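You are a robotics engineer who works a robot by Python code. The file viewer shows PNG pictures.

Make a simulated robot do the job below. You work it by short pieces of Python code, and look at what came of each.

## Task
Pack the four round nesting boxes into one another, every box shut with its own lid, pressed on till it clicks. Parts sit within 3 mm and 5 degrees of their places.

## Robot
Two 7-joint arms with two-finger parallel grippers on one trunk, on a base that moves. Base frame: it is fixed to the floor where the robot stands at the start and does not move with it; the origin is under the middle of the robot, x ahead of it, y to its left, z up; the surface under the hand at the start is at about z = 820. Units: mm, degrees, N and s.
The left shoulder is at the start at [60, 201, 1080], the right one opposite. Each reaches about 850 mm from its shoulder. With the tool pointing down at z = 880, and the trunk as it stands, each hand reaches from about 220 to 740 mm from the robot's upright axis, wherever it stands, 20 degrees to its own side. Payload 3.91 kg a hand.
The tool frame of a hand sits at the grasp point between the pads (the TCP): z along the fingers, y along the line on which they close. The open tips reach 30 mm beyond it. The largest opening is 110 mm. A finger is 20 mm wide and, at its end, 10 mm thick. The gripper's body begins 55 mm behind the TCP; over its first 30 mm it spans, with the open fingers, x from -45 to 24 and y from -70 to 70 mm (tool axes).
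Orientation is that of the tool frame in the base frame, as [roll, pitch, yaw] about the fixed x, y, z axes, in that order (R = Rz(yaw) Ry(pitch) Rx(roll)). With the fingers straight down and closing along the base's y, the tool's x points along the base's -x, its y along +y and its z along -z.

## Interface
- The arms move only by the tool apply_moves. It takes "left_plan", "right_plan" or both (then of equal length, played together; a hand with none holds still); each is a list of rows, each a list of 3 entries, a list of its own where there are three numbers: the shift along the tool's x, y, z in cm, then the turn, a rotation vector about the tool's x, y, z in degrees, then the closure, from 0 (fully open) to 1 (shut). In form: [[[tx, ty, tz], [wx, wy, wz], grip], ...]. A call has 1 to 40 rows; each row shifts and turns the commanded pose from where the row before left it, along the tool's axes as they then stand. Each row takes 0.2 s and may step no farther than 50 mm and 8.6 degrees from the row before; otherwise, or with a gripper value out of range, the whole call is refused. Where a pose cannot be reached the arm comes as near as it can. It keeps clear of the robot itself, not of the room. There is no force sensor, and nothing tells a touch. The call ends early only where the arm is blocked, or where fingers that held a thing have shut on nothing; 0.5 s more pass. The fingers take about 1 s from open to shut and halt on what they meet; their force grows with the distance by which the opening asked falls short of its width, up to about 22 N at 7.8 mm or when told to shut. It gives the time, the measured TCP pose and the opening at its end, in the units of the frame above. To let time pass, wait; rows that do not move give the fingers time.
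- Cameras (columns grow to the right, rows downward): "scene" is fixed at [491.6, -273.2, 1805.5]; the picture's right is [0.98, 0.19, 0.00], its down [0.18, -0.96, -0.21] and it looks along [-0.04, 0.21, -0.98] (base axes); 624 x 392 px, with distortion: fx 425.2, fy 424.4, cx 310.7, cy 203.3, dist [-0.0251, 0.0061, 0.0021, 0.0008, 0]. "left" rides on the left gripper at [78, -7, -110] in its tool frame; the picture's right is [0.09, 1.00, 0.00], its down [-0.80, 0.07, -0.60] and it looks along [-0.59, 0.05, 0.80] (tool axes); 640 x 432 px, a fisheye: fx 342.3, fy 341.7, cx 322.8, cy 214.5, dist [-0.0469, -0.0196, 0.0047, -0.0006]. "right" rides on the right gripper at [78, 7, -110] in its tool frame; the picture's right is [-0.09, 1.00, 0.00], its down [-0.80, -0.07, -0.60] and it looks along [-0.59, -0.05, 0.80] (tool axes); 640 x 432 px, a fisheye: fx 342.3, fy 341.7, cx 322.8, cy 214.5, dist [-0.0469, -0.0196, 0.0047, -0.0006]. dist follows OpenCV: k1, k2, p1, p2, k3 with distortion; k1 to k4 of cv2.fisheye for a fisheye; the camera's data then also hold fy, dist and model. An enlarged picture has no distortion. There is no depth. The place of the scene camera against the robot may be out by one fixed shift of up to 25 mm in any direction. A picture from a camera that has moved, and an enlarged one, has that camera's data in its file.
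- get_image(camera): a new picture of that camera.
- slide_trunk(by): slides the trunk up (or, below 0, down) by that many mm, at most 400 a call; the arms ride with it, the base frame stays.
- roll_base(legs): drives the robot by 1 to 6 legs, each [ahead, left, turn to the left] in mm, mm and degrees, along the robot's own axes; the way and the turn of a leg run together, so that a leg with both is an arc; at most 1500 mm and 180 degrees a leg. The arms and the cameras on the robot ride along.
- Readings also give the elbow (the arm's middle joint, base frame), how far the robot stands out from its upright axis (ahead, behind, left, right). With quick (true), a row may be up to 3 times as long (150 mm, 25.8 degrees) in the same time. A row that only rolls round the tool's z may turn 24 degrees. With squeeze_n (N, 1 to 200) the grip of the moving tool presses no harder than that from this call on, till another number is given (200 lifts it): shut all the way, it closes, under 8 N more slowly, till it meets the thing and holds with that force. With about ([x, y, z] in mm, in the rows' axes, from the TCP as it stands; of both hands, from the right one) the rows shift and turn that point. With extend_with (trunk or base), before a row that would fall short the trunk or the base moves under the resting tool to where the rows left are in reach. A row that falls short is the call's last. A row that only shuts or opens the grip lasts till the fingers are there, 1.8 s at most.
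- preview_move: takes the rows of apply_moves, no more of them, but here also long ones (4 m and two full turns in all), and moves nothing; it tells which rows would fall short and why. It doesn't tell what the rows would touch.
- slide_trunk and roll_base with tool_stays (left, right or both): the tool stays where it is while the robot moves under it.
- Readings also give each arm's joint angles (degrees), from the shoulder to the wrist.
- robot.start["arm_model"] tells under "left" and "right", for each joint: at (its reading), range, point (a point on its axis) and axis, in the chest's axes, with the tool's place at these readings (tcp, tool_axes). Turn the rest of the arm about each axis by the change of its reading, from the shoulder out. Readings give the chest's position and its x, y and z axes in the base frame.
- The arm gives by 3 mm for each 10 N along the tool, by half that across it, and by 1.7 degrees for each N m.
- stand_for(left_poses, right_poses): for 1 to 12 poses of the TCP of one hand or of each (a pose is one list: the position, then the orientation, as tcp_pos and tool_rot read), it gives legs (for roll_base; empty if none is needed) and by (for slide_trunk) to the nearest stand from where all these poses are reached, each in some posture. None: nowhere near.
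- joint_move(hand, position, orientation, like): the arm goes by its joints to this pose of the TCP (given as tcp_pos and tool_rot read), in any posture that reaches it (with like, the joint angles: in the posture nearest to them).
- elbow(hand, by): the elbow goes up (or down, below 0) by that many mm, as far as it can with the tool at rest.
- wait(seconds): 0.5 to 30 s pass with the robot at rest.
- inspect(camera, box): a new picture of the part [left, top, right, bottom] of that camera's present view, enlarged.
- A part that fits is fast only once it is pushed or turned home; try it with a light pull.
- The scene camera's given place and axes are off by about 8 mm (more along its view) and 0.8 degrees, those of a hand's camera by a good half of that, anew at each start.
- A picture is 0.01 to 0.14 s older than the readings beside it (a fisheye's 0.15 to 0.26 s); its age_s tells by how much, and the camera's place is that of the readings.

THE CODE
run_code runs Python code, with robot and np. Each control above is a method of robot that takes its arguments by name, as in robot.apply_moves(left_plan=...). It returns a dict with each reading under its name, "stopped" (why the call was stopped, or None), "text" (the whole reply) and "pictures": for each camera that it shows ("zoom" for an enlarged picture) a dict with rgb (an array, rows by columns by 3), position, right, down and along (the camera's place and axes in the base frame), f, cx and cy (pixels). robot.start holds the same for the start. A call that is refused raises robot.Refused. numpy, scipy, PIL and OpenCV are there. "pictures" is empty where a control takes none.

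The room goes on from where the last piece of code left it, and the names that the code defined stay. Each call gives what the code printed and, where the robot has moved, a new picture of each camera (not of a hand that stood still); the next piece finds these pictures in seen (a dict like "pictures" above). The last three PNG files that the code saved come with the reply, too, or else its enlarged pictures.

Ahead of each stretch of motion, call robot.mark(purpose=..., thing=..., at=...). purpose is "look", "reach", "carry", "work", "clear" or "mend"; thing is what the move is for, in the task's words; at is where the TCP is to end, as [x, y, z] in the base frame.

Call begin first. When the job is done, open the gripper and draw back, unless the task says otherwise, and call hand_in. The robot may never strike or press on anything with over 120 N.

Request:
begin()

```text
The code runs in /workdir/runs/start0.
t: 0.0
left_tcp_pos: [481.2, 153.0, 1146.8]
left_tool_rot: [-179.9, 0.0, 180.0]
left_grip_width: 110.0
left_joint angles: [-16.4, 23.9, 2.8, 79.0, -20.2, 84.3, 22.3]
left_elbow: [189.6, 267.7, 1385.3]
right_tcp_pos: [367.8, -252.6, 1094.3]
right_tool_rot: [-180.0, -0.1, -179.9]
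right_grip_width: 110.0
right_joint angles: [-10.3, 2.9, -5.2, 108.6, -20.8, 71.6, 12.3]
right_elbow: [78.1, -313.7, 1396.1]
trunk travel left (down, up): [-524.0, 66.0]
robot x, y, heading: [-1.3, -0.8, 0.1]
stands out: [529.0, 287.0, 343.0, 381.0]
chest position: [1.9, 0.6, 1079.2]
chest axes: [[1.0, 0.0, -0.0015], [0.0, 1.0, 0.0002], [0.0015, -0.0002, 1.0]]
at 0 s; pictures: scene, right, left
```

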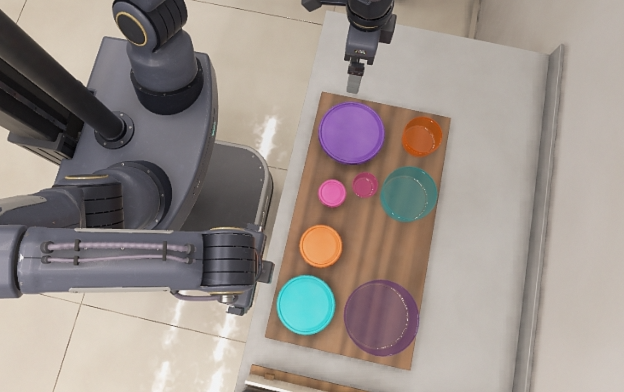

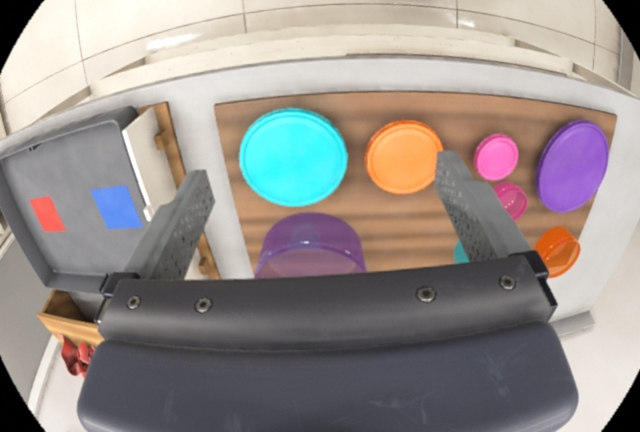

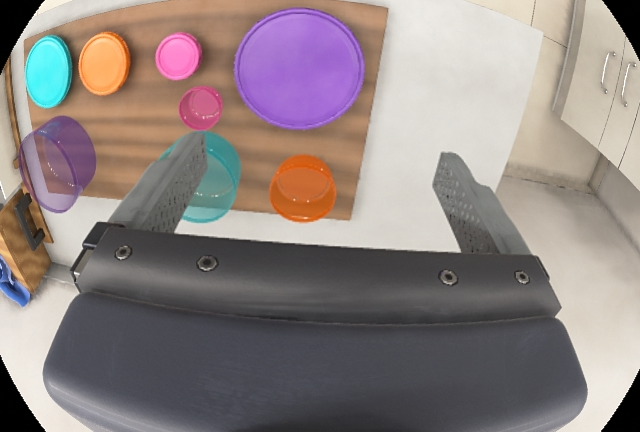

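```python
s=robot.start
print(s.keys())
print(s['text'])
for k,p in s['pictures'].items():
    print(k,{a:(b if a!='rgb' else b.shape) for a,b in p.items()})
print(s['arm_model'])
z1=robot.inspect(camera='scene',box=[300,90,460,230])
z2=robot.inspect(camera='scene',box=[260,215,440,375])
print({a:(b if a!='rgb' else b.shape) for a,b in z1['pictures']['zoom'].items()})
print(z1['text'])
```

```text
dict_keys(['stopped', 'text', 't', 'left_tcp_pos', 'left_tool_rot', 'left_grip_width', 'left_joint angles', 'left_elbow', 'right_tcp_pos', 'right_tool_rot', 'right_grip_width', 'right_joint angles', 'right_elbow', 'trunk travel left (down, up)', 'robot x, y, heading', 'stands out', 'chest position', 'chest axes', 'pictures', 'arm_model'])
t: 0.0
left_tcp_pos: [481.2, 153.0, 1146.8]
left_tool_rot: [-179.9, 0.0, 180.0]
left_grip_width: 110.0
left_joint angles: [-16.4, 23.9, 2.8, 79.0, -20.2, 84.3, 22.3]
left_elbow: [189.6, 267.7, 1385.3]
right_tcp_pos: [367.8, -252.6, 1094.3]
right_tool_rot: [-180.0, -0.1, -179.9]
right_grip_width: 110.0
right_joint angles: [-10.3, 2.9, -5.2, 108.6, -20.8, 71.6, 12.3]
right_elbow: [78.1, -313.7, 1396.1]
trunk travel left (down, up): [-524.0, 66.0]
robot x, y, heading: [-1.3, -0.8, 0.1]
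stands out: [529.0, 287.0, 343.0, 381.0]
chest position: [1.9, 0.6, 1079.2]
chest axes: [[1.0, 0.0, -0.0015], [0.0, 1.0, 0.0002], [0.0015, -0.0002, 1.0]]
scene {'position': array([ 491.6, -273.2, 1805.5]), 'right': array([0.9825, 0.1865, 0.    ]), 'down': array([ 0.1822, -0.9598, -0.2134]), 'along': array([-0.0398,  0.2097, -0.977 ]), 'f': 425.2, 'cx': 310.7, 'cy': 203.3, 'fy': 424.4, 'dist': array([-0.0251,  0.0061,  0.0021,  0.0008,  0.    ]), 'model': 'radial', 'age_s': 0.105, 'rgb': (392, 624, 3)}
right {'position': array([ 288.6, -244.8, 1203.2]), 'right': array([ 8.630e-02,  9.962e-01, -8.000e-04]), 'down': array([ 0.8019, -0.0691,  0.5935]), 'along': array([ 0.5912, -0.0518, -0.8049]), 'f': 342.3, 'cx': 322.8, 'cy': 214.5, 'fy': 341.7, 'dist': array([-0.0469, -0.0196,  0.0047, -0.0006]), 'model': 'fisheye', 'age_s': 0.186, 'rgb': (432, 640, 3)}
left {'position': array([ 401.9,  145.7, 1259. ]), 'right': array([-8.750e-02,  9.961e-01,  2.000e-04]), 'down': array([0.8017, 0.0704, 0.5937]), 'along': array([ 0.5914,  0.0521, -0.8047]), 'f': 342.3, 'cx': 322.8, 'cy': 214.5, 'fy': 341.7, 'dist': array([-0.0469, -0.0196,  0.0047, -0.0006]), 'model': 'fisheye', 'age_s': 0.187, 'rgb': (432, 640, 3)}
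{'left': {'at': [-16.37, 23.85, 2.83, 79.05, -20.17, 84.28, 22.32], 'range': [[-129.0, 129.0], [-84.0, 118.0], [-147.0, 147.0], [2.0, 152.0], [-164.0, 164.0], [-115.0, 115.0], [-172.0, 172.0]], 'point': [[58.6, 146.4, -150.9], [58.3, 201.7, 0.3], [97.5, 222.6, 91.4], [189.0, 271.6, 304.0], [281.0, 233.8, 294.3], [476.3, 153.6, 273.6], [476.4, 153.6, 203.6]], 'axis': [[-0.0014, 0.3431, 0.9393], [0.2823, 0.9012, -0.3288], [-0.3867, -0.2068, -0.8988], [0.3254, 0.8813, -0.3427], [-0.9207, 0.3779, 0.0977], [0.3798, 0.9251, 0.0005], [-0.0021, 0.0003, 1.0]], 'slides': [False, False, False, False, False, False, False], 'tcp': [476.7, 153.6, 68.6], 'tool_axes': [[-1.0, 0.0, -0.0021], [0.0, 1.0, -0.0003], [0.0021, -0.0003, -1.0]]}, 'right': {'at': [-10.34, 2.86, -5.23, 108.56, -20.8, 71.61, 12.27], 'range': [[-129.0, 129.0], [-84.0, 118.0], [-147.0, 147.0], [2.0, 152.0], [-164.0, 164.0], [-115.0, 115.0], [-172.0, 172.0]], 'point': [[58.6, -146.0, -150.8], [58.3, -201.1, 0.4], [63.2, -235.0, 95.8], [74.5, -314.0, 318.6], [167.1, -293.8, 287.3], [364.0, -251.1, 220.8], [364.1, -251.1, 150.8]], 'axis': [[0.0014, 0.3427, -0.9395], [-0.1801, 0.9242, 0.3368], [0.0477, -0.3338, 0.9414], [-0.0898, 0.9372, 0.3369], [0.9279, 0.2016, -0.3135], [-0.2125, 0.9772, -0.0004], [0.0021, 0.0, -1.0]], 'slides': [False, False, False, False, False, False, False], 'tcp': [364.4, -251.1, 15.8], 'tool_axes': [[-1.0, 0.0, -0.0021], [0.0, 1.0, 0.0], [0.0021, 0.0, -1.0]]}}
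{'position': array([ 491.6, -273.2, 1805.5]), 'right': array([0.9825, 0.1865, 0.    ]), 'down': array([ 0.1822, -0.9598, -0.2134]), 'along': array([-0.0398,  0.2097, -0.977 ]), 'f': 1171.2, 'cx': 120.2, 'cy': 314.6, 'age_s': 0.105, 'rgb': (388, 624, 3)}
2.75 times; it has an f, cx and cy of its own
at 0 s; pictures: 002_zoom.png, 003_zoom.png
```

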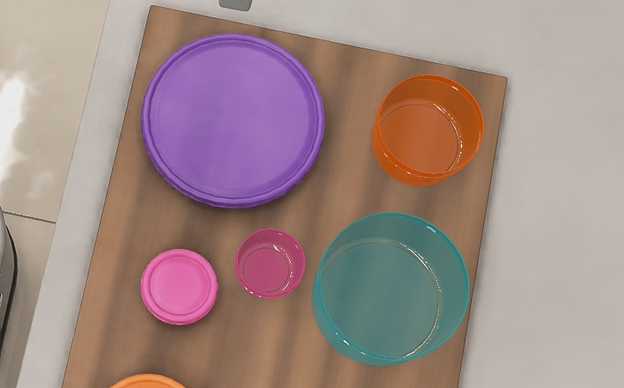

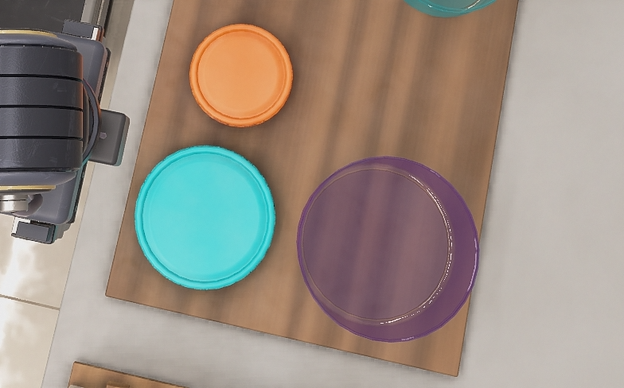

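```python
import cv2
from PIL import Image
from scipy.spatial.transform import Rotation as Rot
from scipy.optimize import least_squares
Z={}
def zoom(cam,box,name=None):
    p=robot.inspect(camera=cam,box=box)['pictures']['zoom']
    if name: Z[name]=p
    return p
zoom('right',[225,90,365,220],'r_teal_lid')
zoom('right',[350,100,540,230],'r_or_pink')
zoom('left',[140,10,260,140],'l_pink')
```

```text
at 0 s; pictures: 004_zoom.png, 005_zoom.png, 006_zoom.png
```

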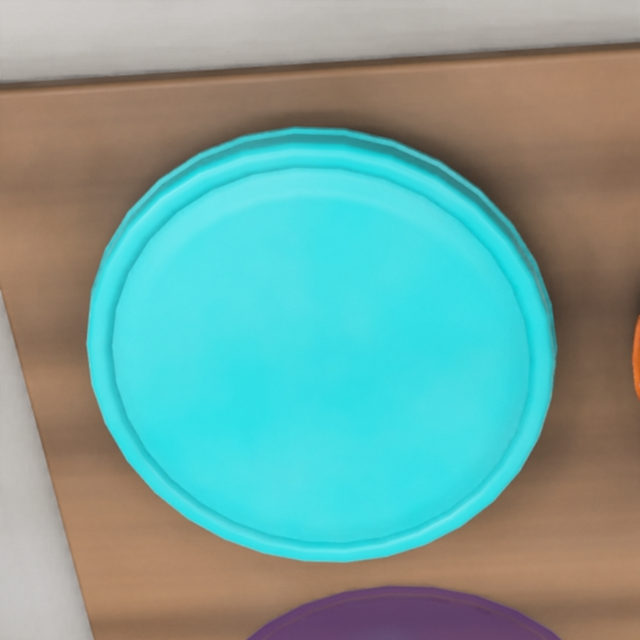

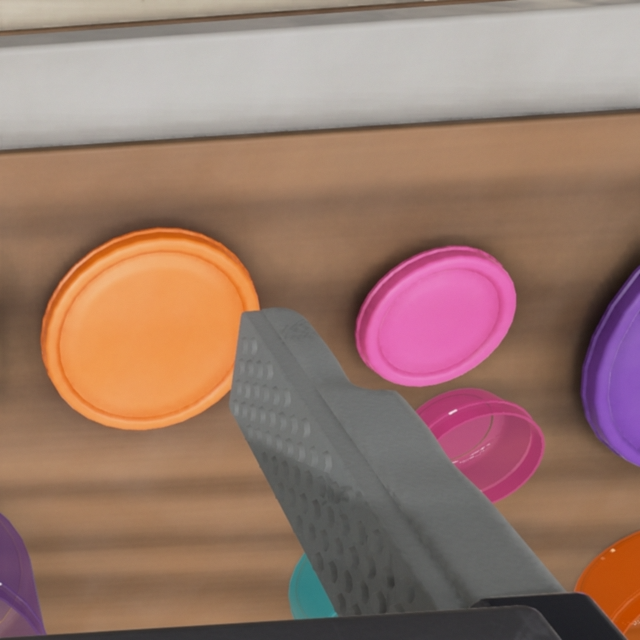

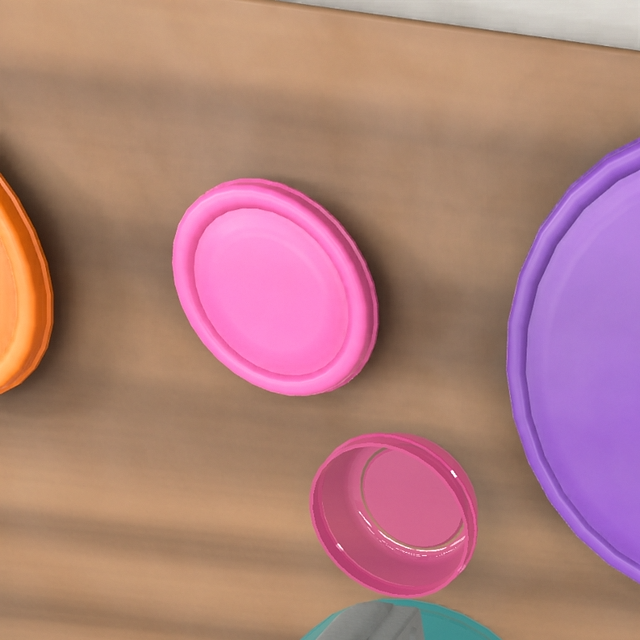

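```python
zoom('left',[220,0,380,140],'l_purple_lid')
zoom('left',[150,110,350,240],'l_or_teal')
zoom('left',[0,20,180,220],'l_purple')
```

```text
at 0 s; pictures: 007_zoom.png, 008_zoom.png, 009_zoom.png
```

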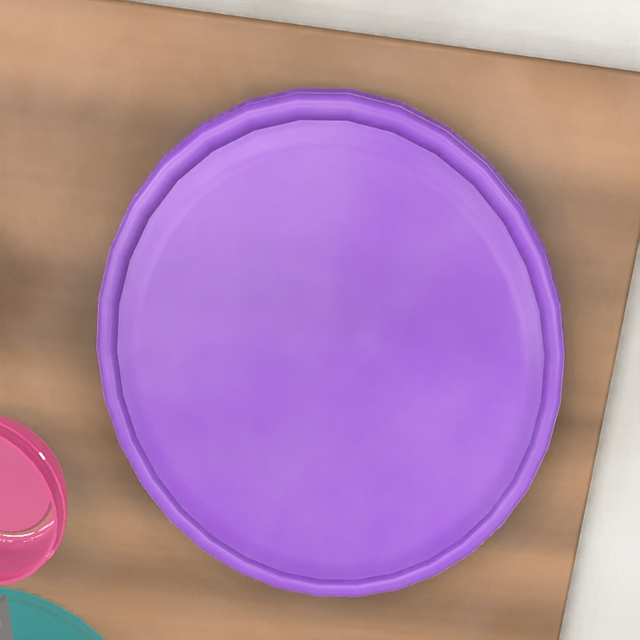

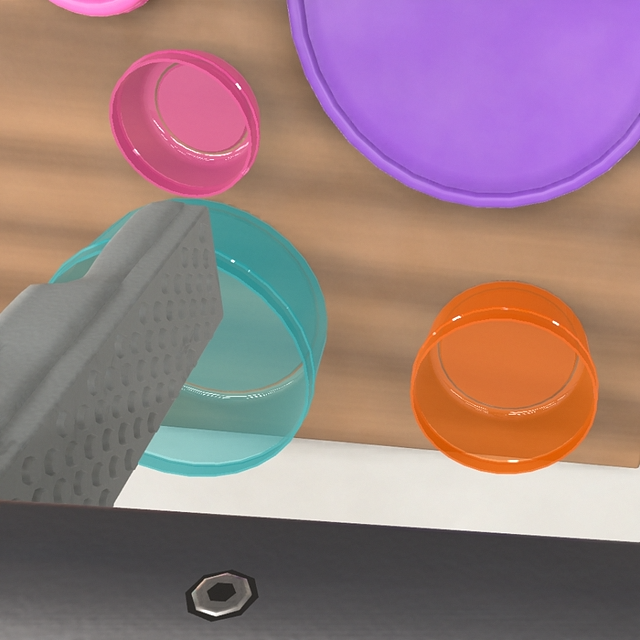

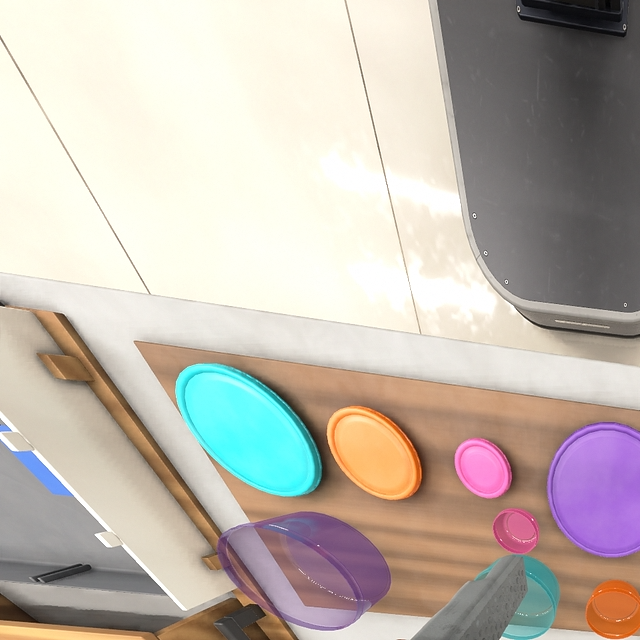

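```python
def axes(p):
    return np.array([p['right'],p['down'],p['along']],float)
def Kof(p):
    return np.array([[p['f'],0,p['cx']],[0,p.get('fy',p['f']),p['cy']],[0,0,1.]])
def proj(p,X):
    X=np.atleast_2d(np.array(X,float))
    c=(X-np.array(p['position']))@axes(p).T
    m=p.get('model')
    if m=='fisheye':
        r=np.hypot(c[:,0],c[:,1]); th=np.arctan2(r,c[:,2]); d=p['dist']
        td=th*(1+d[0]*th**2+d[1]*th**4+d[2]*th**6+d[3]*th**8)
        x=c[:,0]/np.maximum(r,1e-9)*td; y=c[:,1]/np.maximum(r,1e-9)*td
    else:
        x=c[:,0]/c[:,2]; y=c[:,1]/c[:,2]
        if m is not None and 'dist' in p:
            k1,k2,p1,p2,k3=p['dist']; r2=x*x+y*y
            s_=1+k1*r2+k2*r2**2+k3*r2**3
            x,y=x*s_+2*p1*x*y+p2*(r2+2*x*x), y*s_+p1*(r2+2*y*y)+2*p2*x*y
    return np.stack([x*p['f']+p['cx'],y*p.get('fy',p['f'])+p['cy']],1)
def ray(p,uv):
    uv=np.atleast_2d(np.array(uv,float)); m=p.get('model'); K=Kof(p)
    if m=='fisheye':
        n=cv2.fisheye.undistortPoints(uv.reshape(-1,1,2),K,np.array(p['dist'],float)).reshape(-1,2)
    elif m is not None and 'dist' in p:
        n=cv2.undistortPoints(uv.reshape(-1,1,2),K,np.array(p['dist'],float)).reshape(-1,2)
    else:
        n=(uv-K[:2,2])/np.array([K[0,0],K[1,1]])
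    d=np.c_[n,np.ones(len(n))]@axes(p)
    return d/np.linalg.norm(d,axis=1,keepdims=True)
def onz(p,uv,z):
    d=ray(p,uv); o=np.array(p['position'],float)
    return o+d*((z-o[2])/d[:,2])[:,None]
def tri(obs):
    A=np.zeros((3,3));b=np.zeros(3)
    for p,uv in obs:
        d=ray(p,uv)[0];M=np.eye(3)-np.outer(d,d);A+=M;b+=M@np.array(p['position'])
    X=np.linalg.solve(A,b)
    return X,[np.round(proj(p,X)[0]-uv,1) for p,uv in obs]
np.set_printoptions(precision=1,suppress=True,linewidth=150)
P=s['pictures'];S,L,R=P['scene'],P['left'],P['right']
print('pink lid',tri([(S,(332,193)),(L,(178,56)),(R,(496,158))]))
print('or lid',tri([(S,(321,246)),(L,(103,64)),(R,(405,157))]))
print('teal lid',tri([(S,(306,305)),(L,(48,71)),(R,(293,158))]))
print('purple lid',tri([(S,(352,133)),(L,(299,70)),(R,(573,167))]))
print('corner near-left',tri([(S,(322,92)),(L,(388,8)),(R,(617,114))]))
print('corner near-right',tri([(S,(265,338)),(L,(24,40)),(R,(215,104))]))
print('corner far-left',tri([(S,(450,117)),(L,(351,220))]))
Z['s1']=z1['pictures']['zoom'];Z['s2']=z2['pictures']['zoom']
for n,b in [('s_pink',[310,165,390,215]),('s_or',[385,110,465,160]),('s_teal',[360,160,460,226])]:
    zoom('scene',b,n)
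```

```text
pink lid (array([485. , -33.9, 837.2]), [array([-5., -0.]), array([1.8, 7.9]), array([-0.5,  0.1])])
or lid (array([ 481.8, -161.5,  836.9]), [array([-5.4,  0. ]), array([2.2, 6. ]), array([-0.4,  1.7])])
teal lid (array([ 473.1, -296.7,  834.4]), [array([-5.4,  0.1]), array([1.5, 5.5]), array([0.4, 0.9])])
purple lid (array([506.4, 127. , 827.1]), [array([-4.8, -0.1]), array([2. , 8.3]), array([-1.2,  0.1])])
corner near-left (array([410.8, 229.2, 816.7]), [array([-5.6, -1.2]), array([0.2, 8.4]), array([-1.3,  1.1])])
corner near-right (array([ 396.3, -383.3,  822.1]), [array([-5.7, -0.4]), array([1. , 4.5]), array([0.5, 1.9])])
corner far-left (array([755.3, 228.8, 793.7]), [array([-1.3,  1.4]), array([1.8, 2. ])])
at 0 s; pictures: 010_zoom.png, 011_zoom.png, 012_zoom.png
```

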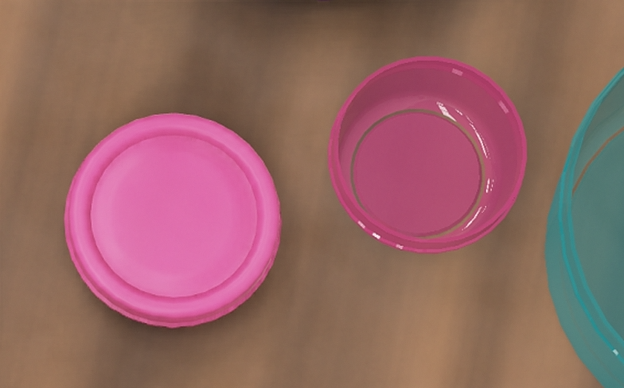

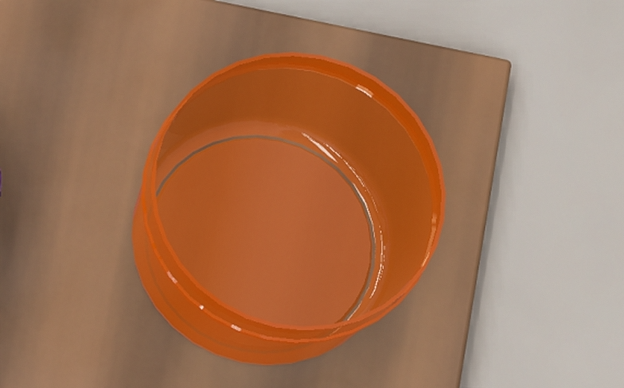

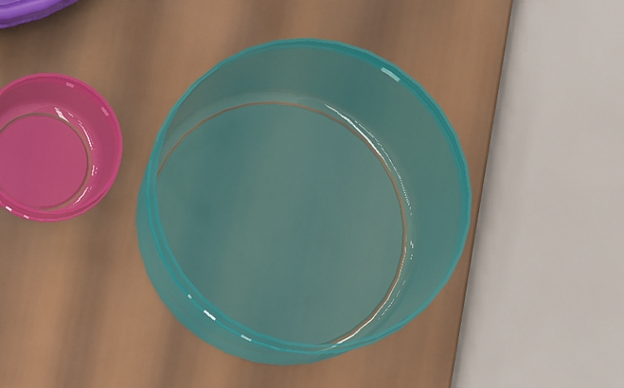

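```python
zoom('right',[265,95,325,145],'r_teal_near')
zoom('right',[525,110,620,220],'r_purple')
zoom('left',[20,28,80,112],'l_teal_lid')
```

```text
at 0 s; pictures: 013_zoom.png, 014_zoom.png, 015_zoom.png
```

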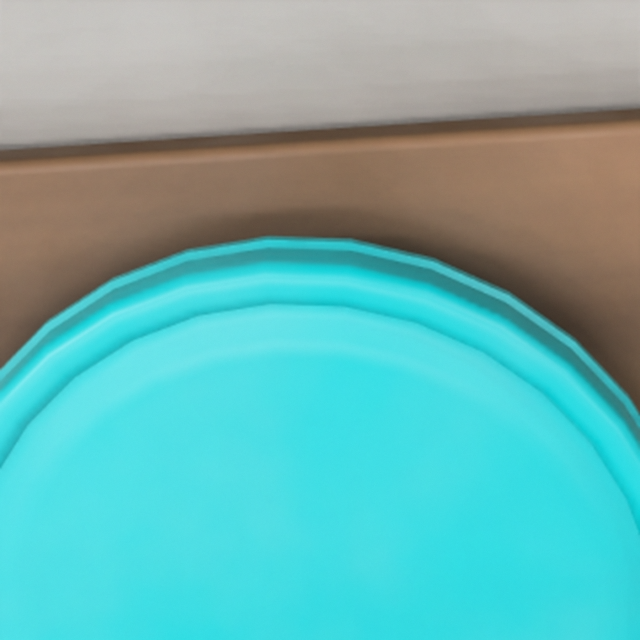

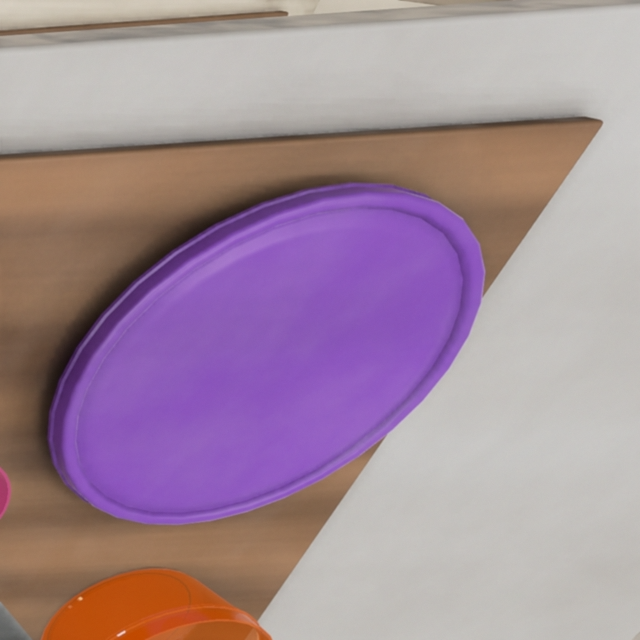

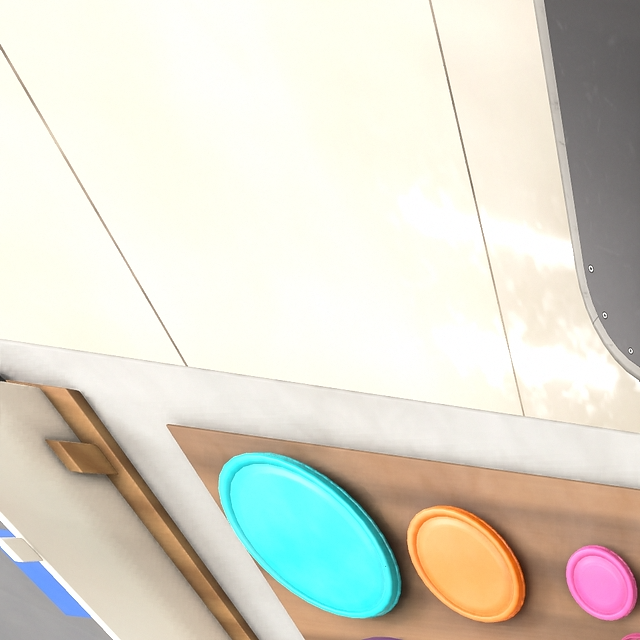

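```python
a=zoom('left',[130,110,240,220],'l_f1')
b=zoom('left',[410,135,520,245],'l_f2')
c=zoom('right',[135,155,245,265],'r_f1')
d=zoom('right',[415,135,525,245],'r_f2')
def Rm(rpy): return Rot.from_euler('xyz',rpy,degrees=True).as_matrix()
def T_of(st,h): return np.array(st[h+'_tcp_pos'],float),Rm(st[h+'_tool_rot'])
ims=[]
for p,h in [(a,'left'),(b,'left'),(c,'right'),(d,'right')]:
    t,Rr=T_of(s,h); im=p['rgb'].copy()
    for sy in (-1,1):
        for yy in (55,65):
            for xx in (-10,10):
                for zz in (30,0):
                    uv=proj(p,t+Rr@np.array([xx,sy*yy,zz]))[0]
                    cv2.circle(im,(int(round(uv[0])),int(round(uv[1]))),2,(255,0,0) if zz==30 else (0,0,255),-1)
    ims.append(im)
    print({k:v for k,v in p.items() if k!='rgb'})
Image.fromarray(np.hstack(ims[:2])).save('a.png');Image.fromarray(np.hstack(ims[2:])).save('b.png')
for h in ('left','right'):
    t,Rr=T_of(s,h);p=P[h]
    print(h,Rr.T@(p['position']-t),np.round(axes(p)@Rr,4).tolist())
```

```text
{'position': array([ 401.9,  145.7, 1259. ]), 'right': array([-0.1,  1. ,  0. ]), 'down': array([0.8, 0.1, 0.6]), 'along': array([ 0.6,  0.1, -0.8]), 'f': 1490.6, 'cx': 1008.8, 'cy': 580.2, 'age_s': 0.187}
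{'position': array([ 401.9,  145.7, 1259. ]), 'right': array([-0.1,  1. ,  0. ]), 'down': array([0.8, 0.1, 0.6]), 'along': array([ 0.6,  0.1, -0.8]), 'f': 1517.5, 'cx': -397.4, 'cy': 451.0, 'age_s': 0.187}
{'position': array([ 288.6, -244.8, 1203.2]), 'right': array([ 0.1,  1. , -0. ]), 'down': array([ 0.8, -0.1,  0.6]), 'along': array([ 0.6, -0.1, -0.8]), 'f': 1595.2, 'cx': 1009.7, 'cy': 344.8, 'age_s': 0.186}
{'position': array([ 288.6, -244.8, 1203.2]), 'right': array([ 0.1,  1. , -0. ]), 'down': array([ 0.8, -0.1,  0.6]), 'along': array([ 0.6, -0.1, -0.8]), 'f': 1490.6, 'cx': -413.8, 'cy': 449.7, 'age_s': 0.186}
left [  79.3   -7.5 -112.2] [[0.0875, 0.9961, -0.0019], [-0.8017, 0.0694, -0.5938], [-0.5914, 0.0535, 0.8046]]
right [  79.4    7.9 -108.8] [[-0.088, 0.996, 0.0006], [-0.8007, -0.0705, -0.5949], [-0.5925, -0.0528, 0.8039]]
at 0 s; pictures: a.png, b.png
```

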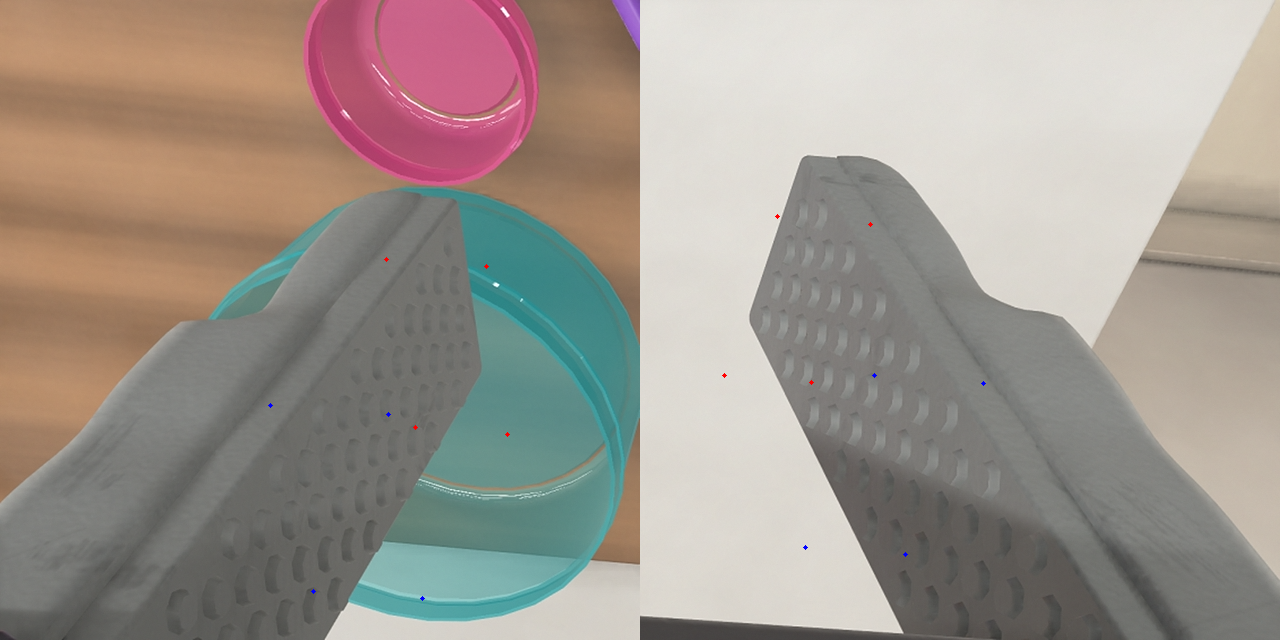

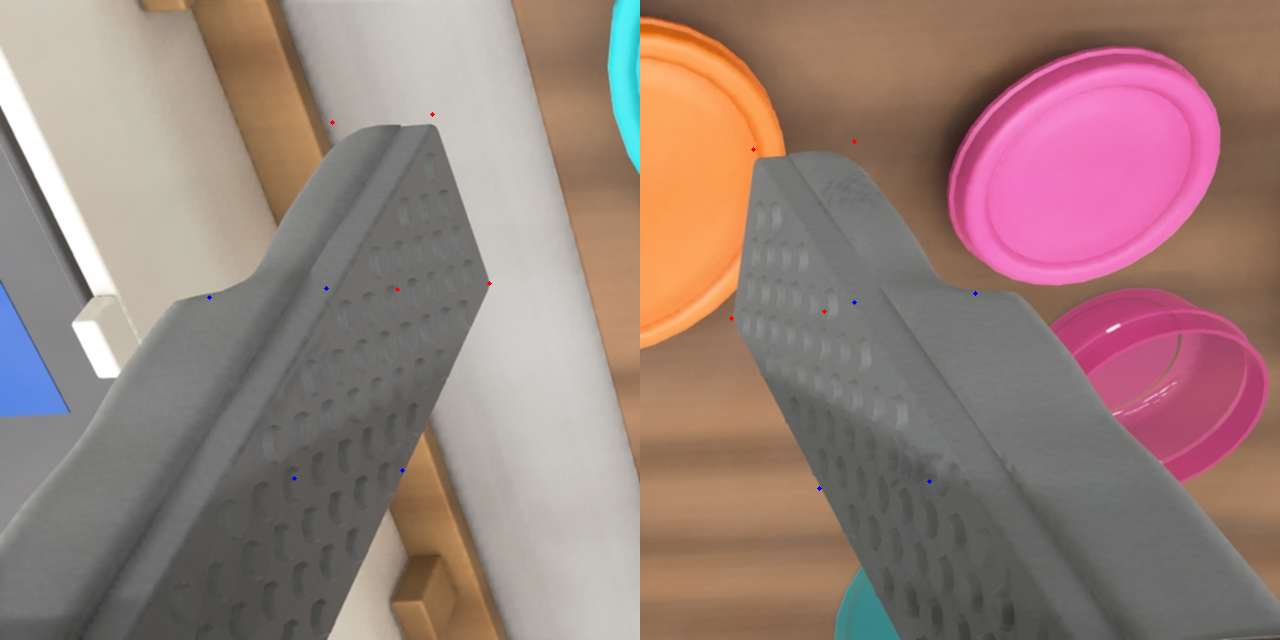

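```python
from scipy.ndimage import map_coordinates, gaussian_filter, gaussian_filter1d
for n,b in [('s_plid',[300,98,405,168]),('s_olid',[282,220,362,272]),('s_tlid',[256,271,356,339]),('s_purple',[320,276,445,360])]:
    zoom('scene',b,n)
zoom('right',[245,190,380,290],'r_purplebox')
zoom('right',[500,190,600,290],'r_orbox')
zoom('left',[255,135,355,235],'l_orbox')
zoom('left',[70,60,140,130],'l_olid')
CAM={}
for k in Z: CAM[k]={'s':'scene','l':'left','r':'right'}[k[0]]
Image.fromarray(np.hstack([Z['r_purplebox']['rgb'],Z['r_orbox']['rgb']])).save('a.png')
Image.fromarray(np.hstack([Z['l_orbox']['rgb'],Z['l_olid']['rgb']])).save('b.png')
Image.fromarray(np.vstack([np.hstack([Z['s_plid']['rgb'],Z['s_olid']['rgb']]),np.hstack([Z['s_tlid']['rgb'],Z['s_purple']['rgb']])])).save('c.png')
for k in Z: print(k,Z[k]['f'],Z[k]['rgb'].shape)
```

```text
r_teal_lid 1445.5 (640, 640, 3)
r_or_pink 878.3 (640, 640, 3)
l_pink 1065.1 (640, 640, 3)
l_purple_lid 1107.9 (640, 640, 3)
l_or_teal 955.0 (640, 640, 3)
l_purple 294.7 (640, 640, 3)
s1 1171.2 (388, 624, 3)
s2 1026.8 (388, 624, 3)
s_pink 3292.2 (388, 624, 3)
s_or 3264.4 (388, 624, 3)
s_teal 2487.1 (388, 624, 3)
r_teal_near 2387.5 (640, 640, 3)
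r_purple 896.4 (640, 640, 3)
l_teal_lid 367.0 (640, 640, 3)
l_f1 1490.6 (640, 640, 3)
l_f2 1517.5 (640, 640, 3)
r_f1 1595.2 (640, 640, 3)
r_f2 1490.6 (640, 640, 3)
s_plid 2339.6 (388, 624, 3)
s_olid 3173.2 (388, 624, 3)
s_tlid 2418.6 (388, 624, 3)
s_purple 1954.0 (388, 624, 3)
r_purplebox 1567.3 (640, 640, 3)
r_orbox 1091.9 (640, 640, 3)
l_orbox 2115.9 (640, 640, 3)
l_olid 1332.5 (640, 640, 3)
at 0 s; pictures: a.png, b.png, c.png
```

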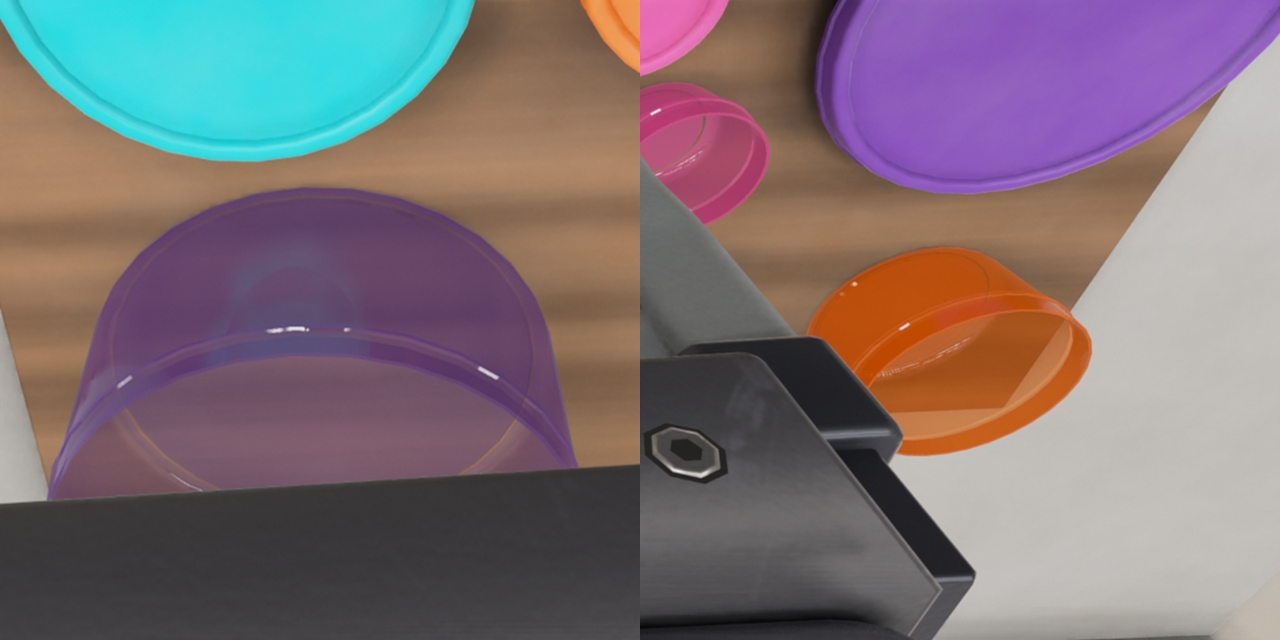

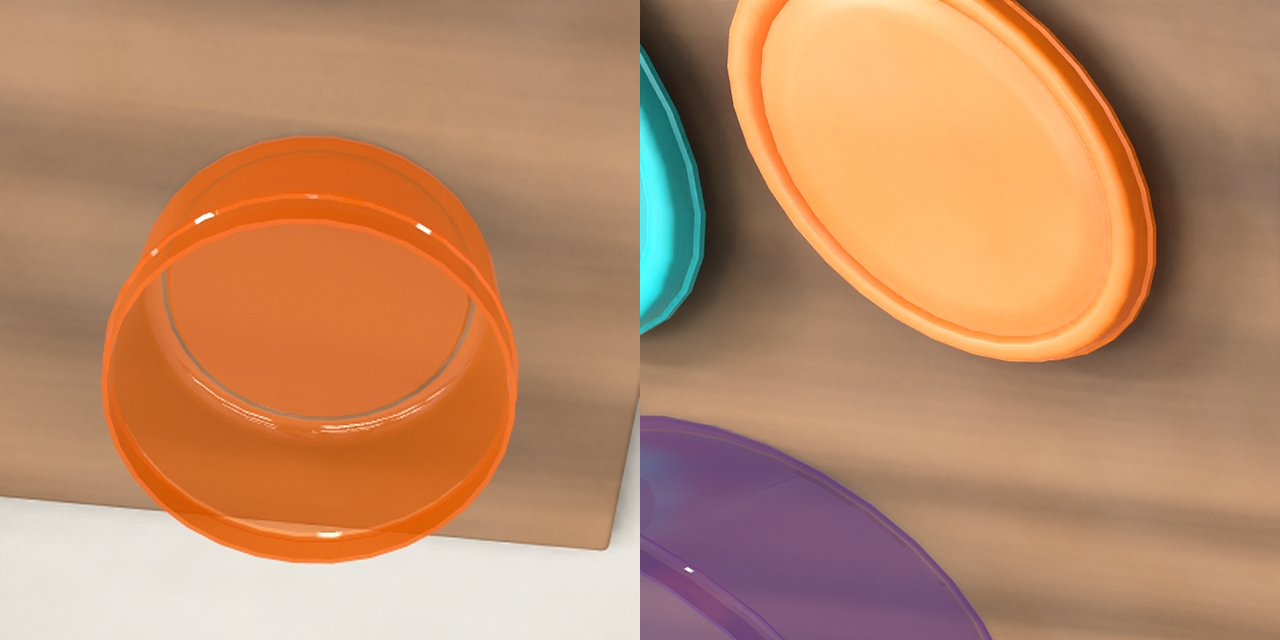

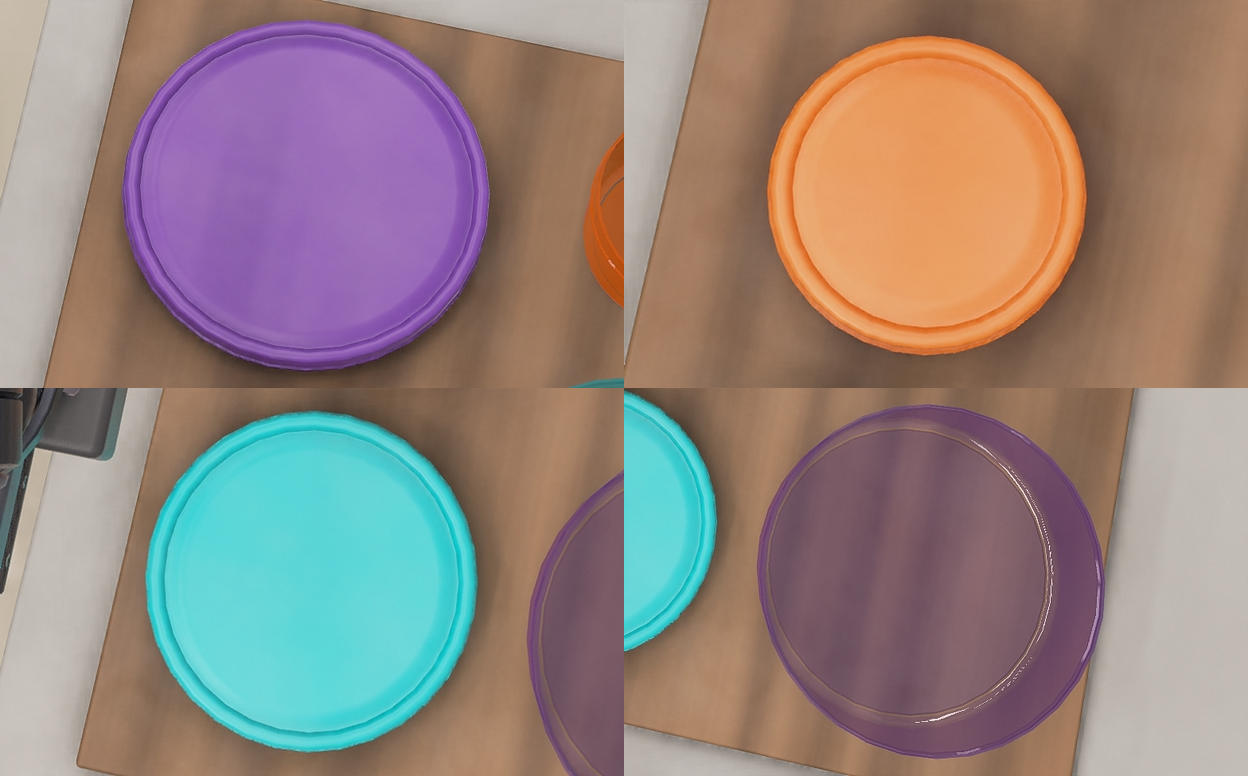

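```python
def cmask(rgb,col):
    im=cv2.GaussianBlur(rgb,(0,0),0.8)
    hsv=cv2.cvtColor(im,cv2.COLOR_RGB2HSV_FULL).astype(float); h=hsv[...,0]*360/256; sa=hsv[...,1]/255; v=hsv[...,2]
    if col=='pink': m=(h>305)&(h<352)&(sa>0.3)&(v>70)
    if col=='orange': m=(h>8)&(h<42)&(((sa>0.62)&(v>120))|((sa>0.45)&(v>232)))
    if col=='teal': m=(h>120)&(h<200)&(sa>0.15)&(v>60)
    if col=='purple': m=(h>255)&(h<345)&(sa>0.2)&(v>60)
    return m.astype(np.uint8)
def contour(p,col,seed,step=6):
    rgb=p['rgb']; m=cmask(rgb,col)
    m=cv2.morphologyEx(m,cv2.MORPH_CLOSE,np.ones((3,3),np.uint8))
    cs,_=cv2.findContours(m,cv2.RETR_EXTERNAL,cv2.CHAIN_APPROX_NONE)
    cs=[c for c in cs if len(c)>80]
    c=max(cs,key=lambda c:cv2.pointPolygonTest(cv2.convexHull(c),(float(seed[0]),float(seed[1])),True))
    hull=cv2.convexHull(c); c=c[:,0,:].astype(float)
    sm=gaussian_filter1d(c,5,axis=0,mode='wrap'); t=np.roll(sm,-2,0)-np.roll(sm,2,0); t/=np.linalg.norm(t,axis=1,keepdims=True)+1e-9
    n=np.c_[t[:,1],-t[:,0]]
    if np.mean(np.sum(n*(c-c.mean(0)),1))<0: n=-n
    lab=gaussian_filter(cv2.cvtColor(rgb,cv2.COLOR_RGB2LAB).astype(float),(0.7,0.7,0))
    H,W=m.shape; out=[]; ss=np.arange(-4,4.01,0.25)
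    for i in range(0,len(c),step):
        q=c[i]
        if q[0]<6 or q[1]<6 or q[0]>W-7 or q[1]>H-7: continue
        if cv2.pointPolygonTest(hull,(q[0],q[1]),True)>2.0: continue
        pts=q+ss[:,None]*n[i]
        v=np.stack([map_coordinates(lab[...,k],[pts[:,1],pts[:,0]],order=1) for k in range(3)],1)
        if np.hypot(v[-1,1]-128,v[-1,2]-128)<8 and v[-1,0]<165: continue
        dv=v[0]-v[-1]; dv[0]*=0.15
        g=-np.gradient(v@dv); g=np.maximum(g-0.4*g.max(),0)
        if g.sum()<=0: continue
        out.append(q+n[i]*(g@ss/g.sum()))
    return np.array(out)
LIST=[('r_teal_lid','teal','lid',(320,340)),('r_or_pink','orange','lid',(140,330)),('r_f2','pink','lid',(440,160)),('r_f2','pink','box',(540,370)),
('l_pink','pink','lid',(275,285)),('l_pink','pink','box',(395,515)),('l_purple_lid','purple','lid',(330,340)),('l_or_teal','teal','box',(260,340)),('l_orbox','orange','box',(310,350)),
('s_pink','pink','lid',(172,220)),('s_pink','pink','box',(425,155)),('s_or','orange','box',(290,200)),('s_teal','teal','box',(300,200)),('r_purple','purple','lid',(270,350)),
('s_plid','purple','lid',(305,195)),('s_olid','orange','lid',(305,195)),('s_tlid','teal','lid',(310,195)),('s_purple','purple','box',(305,195)),('r_purplebox','purple','box',(310,300)),('r_orbox','orange','box',(300,340)),
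('l_olid','orange','lid',(300,170)),('l_purple','teal','lid',(250,430)),('l_purple','purple','box',(310,570))]
OBS=[]; ims=[]
for k,col,kind,seed in LIST:
    pts=contour(Z[k],col,seed,step=6 if k!='l_purple' else 4)
    OBS.append(dict(k=k,obj=col+'_'+kind,pts=pts))
    im=np.zeros((640,640,3),np.uint8); r=Z[k]['rgb']; im[:r.shape[0],:r.shape[1]]=r
    for q in pts: cv2.circle(im,(int(round(q[0])),int(round(q[1]))),3,(0,255,0),-1)
    ims.append(cv2.resize(im,(256,256),interpolation=cv2.INTER_AREA))
while len(ims)%6: ims.append(ims[0]*0)
Image.fromarray(np.vstack([np.hstack(ims[i:i+6]) for i in range(0,len(ims),6)])).save('a.png')
```

```text
at 0 s; pictures: a.png
```

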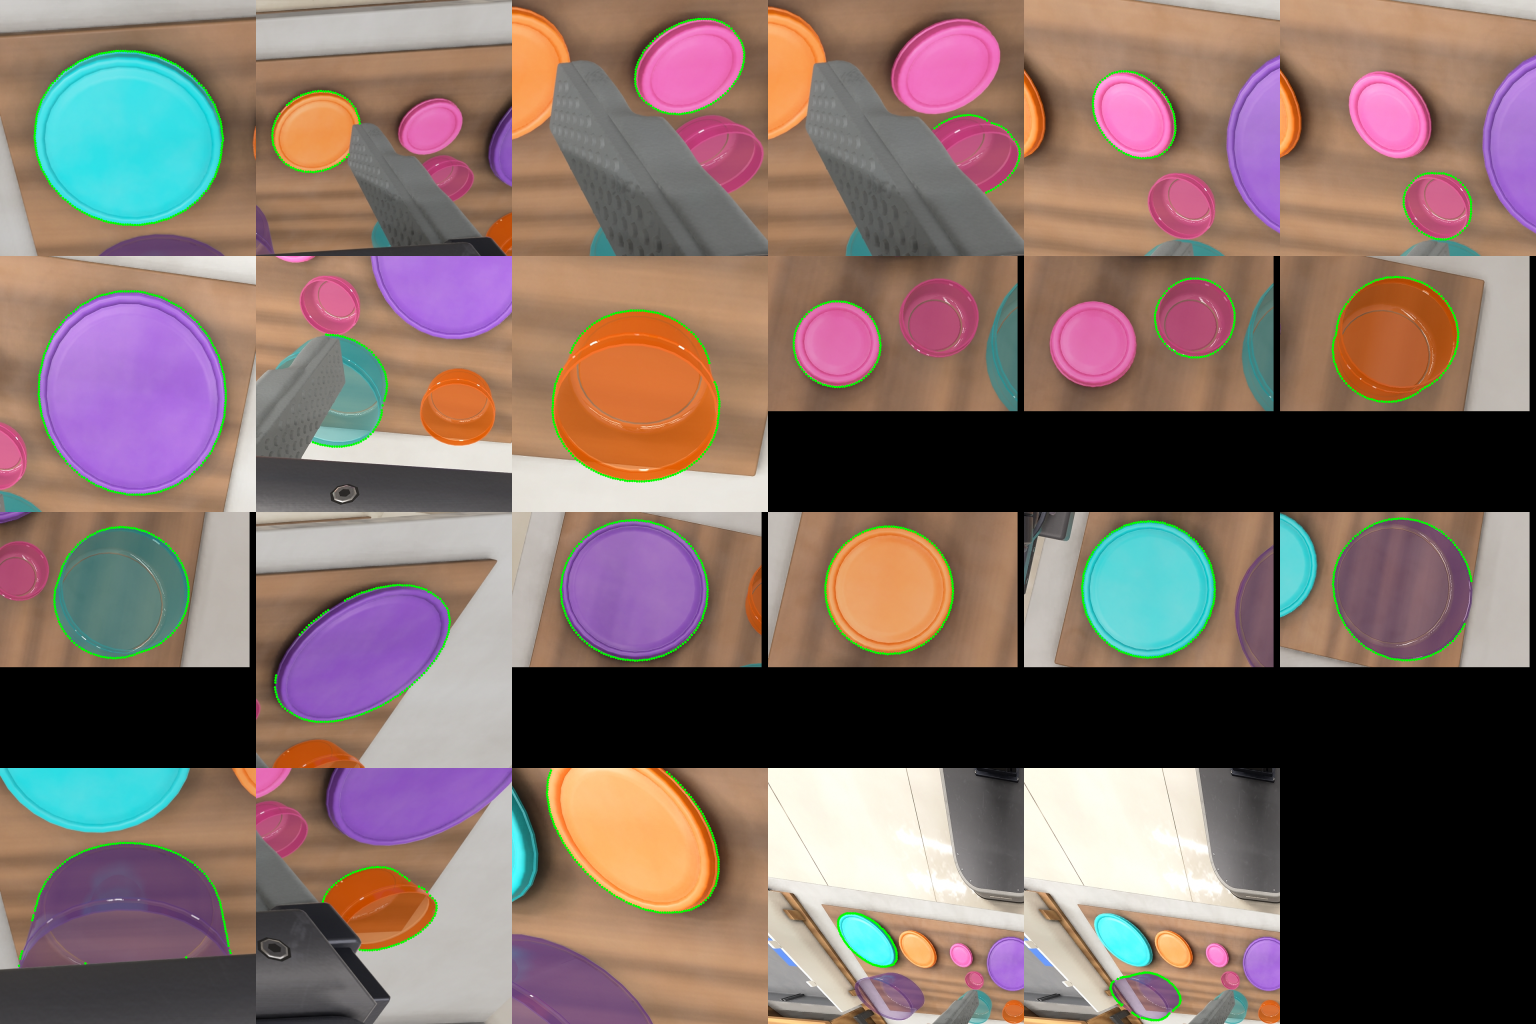

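```python
COLS=['pink','orange','teal','purple']
def corr(p,c):
    A=axes(p); U,_,Vt=np.linalg.svd(A); A=U@Vt
    q=dict(p); q['position']=np.array(p['position'],float)+A.T@np.array(c[:3])
    A2=Rot.from_rotvec(np.radians(c[3:6])).as_matrix().T@A
    q['right'],q['down'],q['along']=A2
    return q
def lid_prof(R,H,a=3.0,ins=1.0):
    th=np.radians(np.arange(0,91,10))
    return np.r_[[[R,0],[R,1.2]],np.c_[R-ins-a+a*np.cos(th),H-a+a*np.sin(th)]]
def box_prof(R,h,tap,f):
    th=np.radians(np.arange(0,91,10)); Rb=R-1-tap*h
    w=np.linspace(0,1,14)
    return np.r_[[[R,h-0.5],[R-0.5,h],[R,h-3.5],[R,h-7]],np.c_[(R-1)*(1-w)+Rb*w,(h-8)*(1-w)+f*w],np.c_[Rb-f+f*np.cos(th),f-f*np.sin(th)]]
def sil_res(q,pts,c,prof):
    d=ray(q,pts); o=q['position']
    tt=((c[2]+prof[:,1])[None,:]-o[2])/d[:,2:3]
    dx=o[0]+d[:,0:1]*tt-c[0]; dy=o[1]+d[:,1:2]*tt-c[1]
    return (np.hypot(dx,dy)-prof[:,0][None,:]).min(1)
V=dict(scene=np.zeros(6),left=np.zeros(6),right=np.zeros(6),z0=np.array([822.]),lid=np.array([10.,3.]),box=np.array([0.03,6.]),fw=np.array([9.6]),
 pink_lid=np.array([485,-34,33.]),orange_lid=np.array([482,-161,49.]),teal_lid=np.array([473,-297,66.]),purple_lid=np.array([506,127,82.]),
 pink_box=np.array([562,-3,29.,30]),orange_box=np.array([680,140,45.,50]),teal_box=np.array([665,-20,62.,65]),purple_box=np.array([640,-295,78.,85]))
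FING=[('l_f1','left',(1,-1),(458,200)),('l_f1','left',(-1,-1),(482,368)),('l_f2','left',(1,1),(163,155)),('l_f2','left',(-1,1),(109,318)),
('r_f1','right',(1,-1),(436,124)),('r_f1','right',(-1,-1),(490,284)),('r_f2','right',(1,1),(115,158)),('r_f2','right',(-1,1),(93,320))]
def pack(V,keys): return np.concatenate([V[k] for k in keys])
def unpack(x,V,keys):
    W=dict(V);i=0
    for k in keys: n=len(V[k]);W[k]=x[i:i+n];i+=n
    return W
def prof_of(W,o):
    v=W[o]
    return lid_prof(v[2],W['lid'][0],W['lid'][1]) if o.endswith('lid') else box_prof(v[2],v[3],*W['box'])
def rob(r,c=1.0): return np.sign(r)*c*np.sqrt(np.log1p((r/c)**2))
def resid(W,c=1.0,verbose=False):
    out=[]
    for ob in OBS:
        q=corr(Z[ob['k']],W[CAM[ob['k']]]); v=W[ob['obj']]
        r=sil_res(q,ob['pts'],[v[0],v[1],W['z0'][0]],prof_of(W,ob['obj']))
        if verbose: print(ob['k'],ob['obj'],len(r),'%.2f %.2f'%(np.median(r),np.median(abs(r))))
        out.append(rob(r,c)/0.3*np.sqrt(12/len(r)))
    for k,h,(sx,sy),uv in FING:
        t,Rr=T_of(s,h); q=corr(Z[k],W[h])
        r=proj(q,t+Rr@np.array([sx*W['fw'][0],sy*55,30]))[0]-uv
        if verbose: print(k,r)
        out.append(r/4)
    out+= [W['scene'][:3]/15,W['scene'][3:]/0.8,W['left'][:3]/4,W['left'][3:]/0.5,W['right'][:3]/4,W['right'][3:]/0.5,(W['lid'][1:]-3)/1]
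    return np.concatenate(out)
keys=list(V)
for c in (20,3,0.6):
    sol=least_squares(lambda x:resid(unpack(x,V,keys),c),pack(V,keys),x_scale='jac',max_nfev=40); V=unpack(sol.x,V,keys)
sd=unpack(np.sqrt(np.diag(np.linalg.inv(sol.jac.T@sol.jac))),V,keys)
np.set_printoptions(precision=2,suppress=True,linewidth=150)
resid(V,verbose=True)
for k in V: print(k,V[k],sd[k])
```

```text
r_teal_lid teal_lid 215 -0.09 0.16
r_or_pink orange_lid 86 0.06 0.12
r_f2 pink_lid 119 -0.19 0.29
r_f2 pink_box 59 0.33 0.40
l_pink pink_lid 100 -0.08 0.19
l_pink pink_box 79 -0.08 0.25
l_purple_lid purple_lid 232 -0.05 0.17
l_or_teal teal_box 76 0.21 0.25
l_orbox orange_box 190 -0.15 0.23
s_pink pink_lid 102 0.14 0.14
s_pink pink_box 94 -0.20 0.35
s_or orange_box 147 -0.04 0.16
s_teal teal_box 156 -0.23 0.34
r_purple purple_lid 156 0.35 0.70
s_plid purple_lid 171 -0.08 0.22
s_olid orange_lid 151 0.16 0.16
s_tlid teal_lid 159 0.04 0.16
s_purple purple_box 148 -0.18 0.25
r_purplebox purple_box 123 0.10 0.38
r_orbox orange_box 86 0.33 0.38
l_olid orange_lid 147 -0.33 0.33
l_purple teal_lid 96 0.05 0.73
l_purple purple_box 98 0.25 0.64
l_f1 [0.62 2.75]
l_f1 [3.94 4.68]
l_f2 [-0.44 -1.14]
l_f2 [-1.64 -2.16]
r_f1 [-3.43  2.64]
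r_f1 [0.23 1.34]
r_f2 [ 0.29 -1.3 ]
r_f2 [-0.36 -3.05]
scene [-30.53  -9.27  -6.79  -0.55   1.31  -0.36] [2.73 1.94 0.94 0.11 0.17 0.1 ]
left [ 2.79 -0.01  6.38 -2.02 -0.94 -0.06] [0.34 0.46 0.49 0.15 0.1  0.06]
right [-0.46 -5.46 -0.23 -1.76  0.09  0.31] [0.3  0.42 0.5  0.13 0.07 0.08]
z0 [839.79] [0.66]
lid [14.04  3.99] [0.51 0.72]
box [0.03 0.  ] [0.   0.75]
fw [9.63] [0.16]
pink_lid [489.58 -34.86  32.49] [0.65 0.25 0.08]
orange_lid [ 486.09 -161.76   48.64] [0.64 0.29 0.09]
teal_lid [ 477.39 -296.54   64.79] [0.69 0.4  0.11]
purple_lid [509.16 122.27  80.36] [0.77 0.33 0.12]
pink_box [560.71  -3.09  29.04  23.41] [0.67 0.33 0.1  0.36]
orange_box [673.09 137.03  44.32  43.56] [0.85 0.52 0.14 0.59]
teal_box [658.59 -12.08  60.85  58.53] [0.72 0.47 0.15 0.66]
purple_box [ 634.63 -290.34   76.75   75.37] [0.73 0.51 0.16 0.67]
at 0 s; pictures: none, as the robot has not moved
```

```python
lp=[[490,-35,865,180,0,180],[673,137,880,180,0,180],[673,137,960,180,0,180],[486,-162,865,180,0,180],[659,-12,900,180,0,180],[477,-226,865,180,0,90],[635,-195,920,180,0,180],[635,-195,1010,180,0,180],[509,208,865,180,0,90],[635,-204,935,180,0,90]]
rp=[[477,-366,865,180,0,-90],[659,-82,920,180,0,-90],[659,-107,1010,180,0,180],[635,-385,920,180,0,180],[509,36,865,180,0,-90],[635,-376,935,180,0,-90]]
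print(robot.stand_for(left_poses=lp,right_poses=rp))
zoom('scene',[150,120,350,260],'s_base')
zoom('right',[120,0,520,120],'r_front')
zoom('right',[0,80,230,340],'r_side')
```

```text
{'stopped': None, 'text': 'legs: None\nby: None', 'legs': None, 'by': None, 'pictures': {}}
at 0 s; pictures: scene, 029_zoom.png, 030_zoom.png, 031_zoom.png
```

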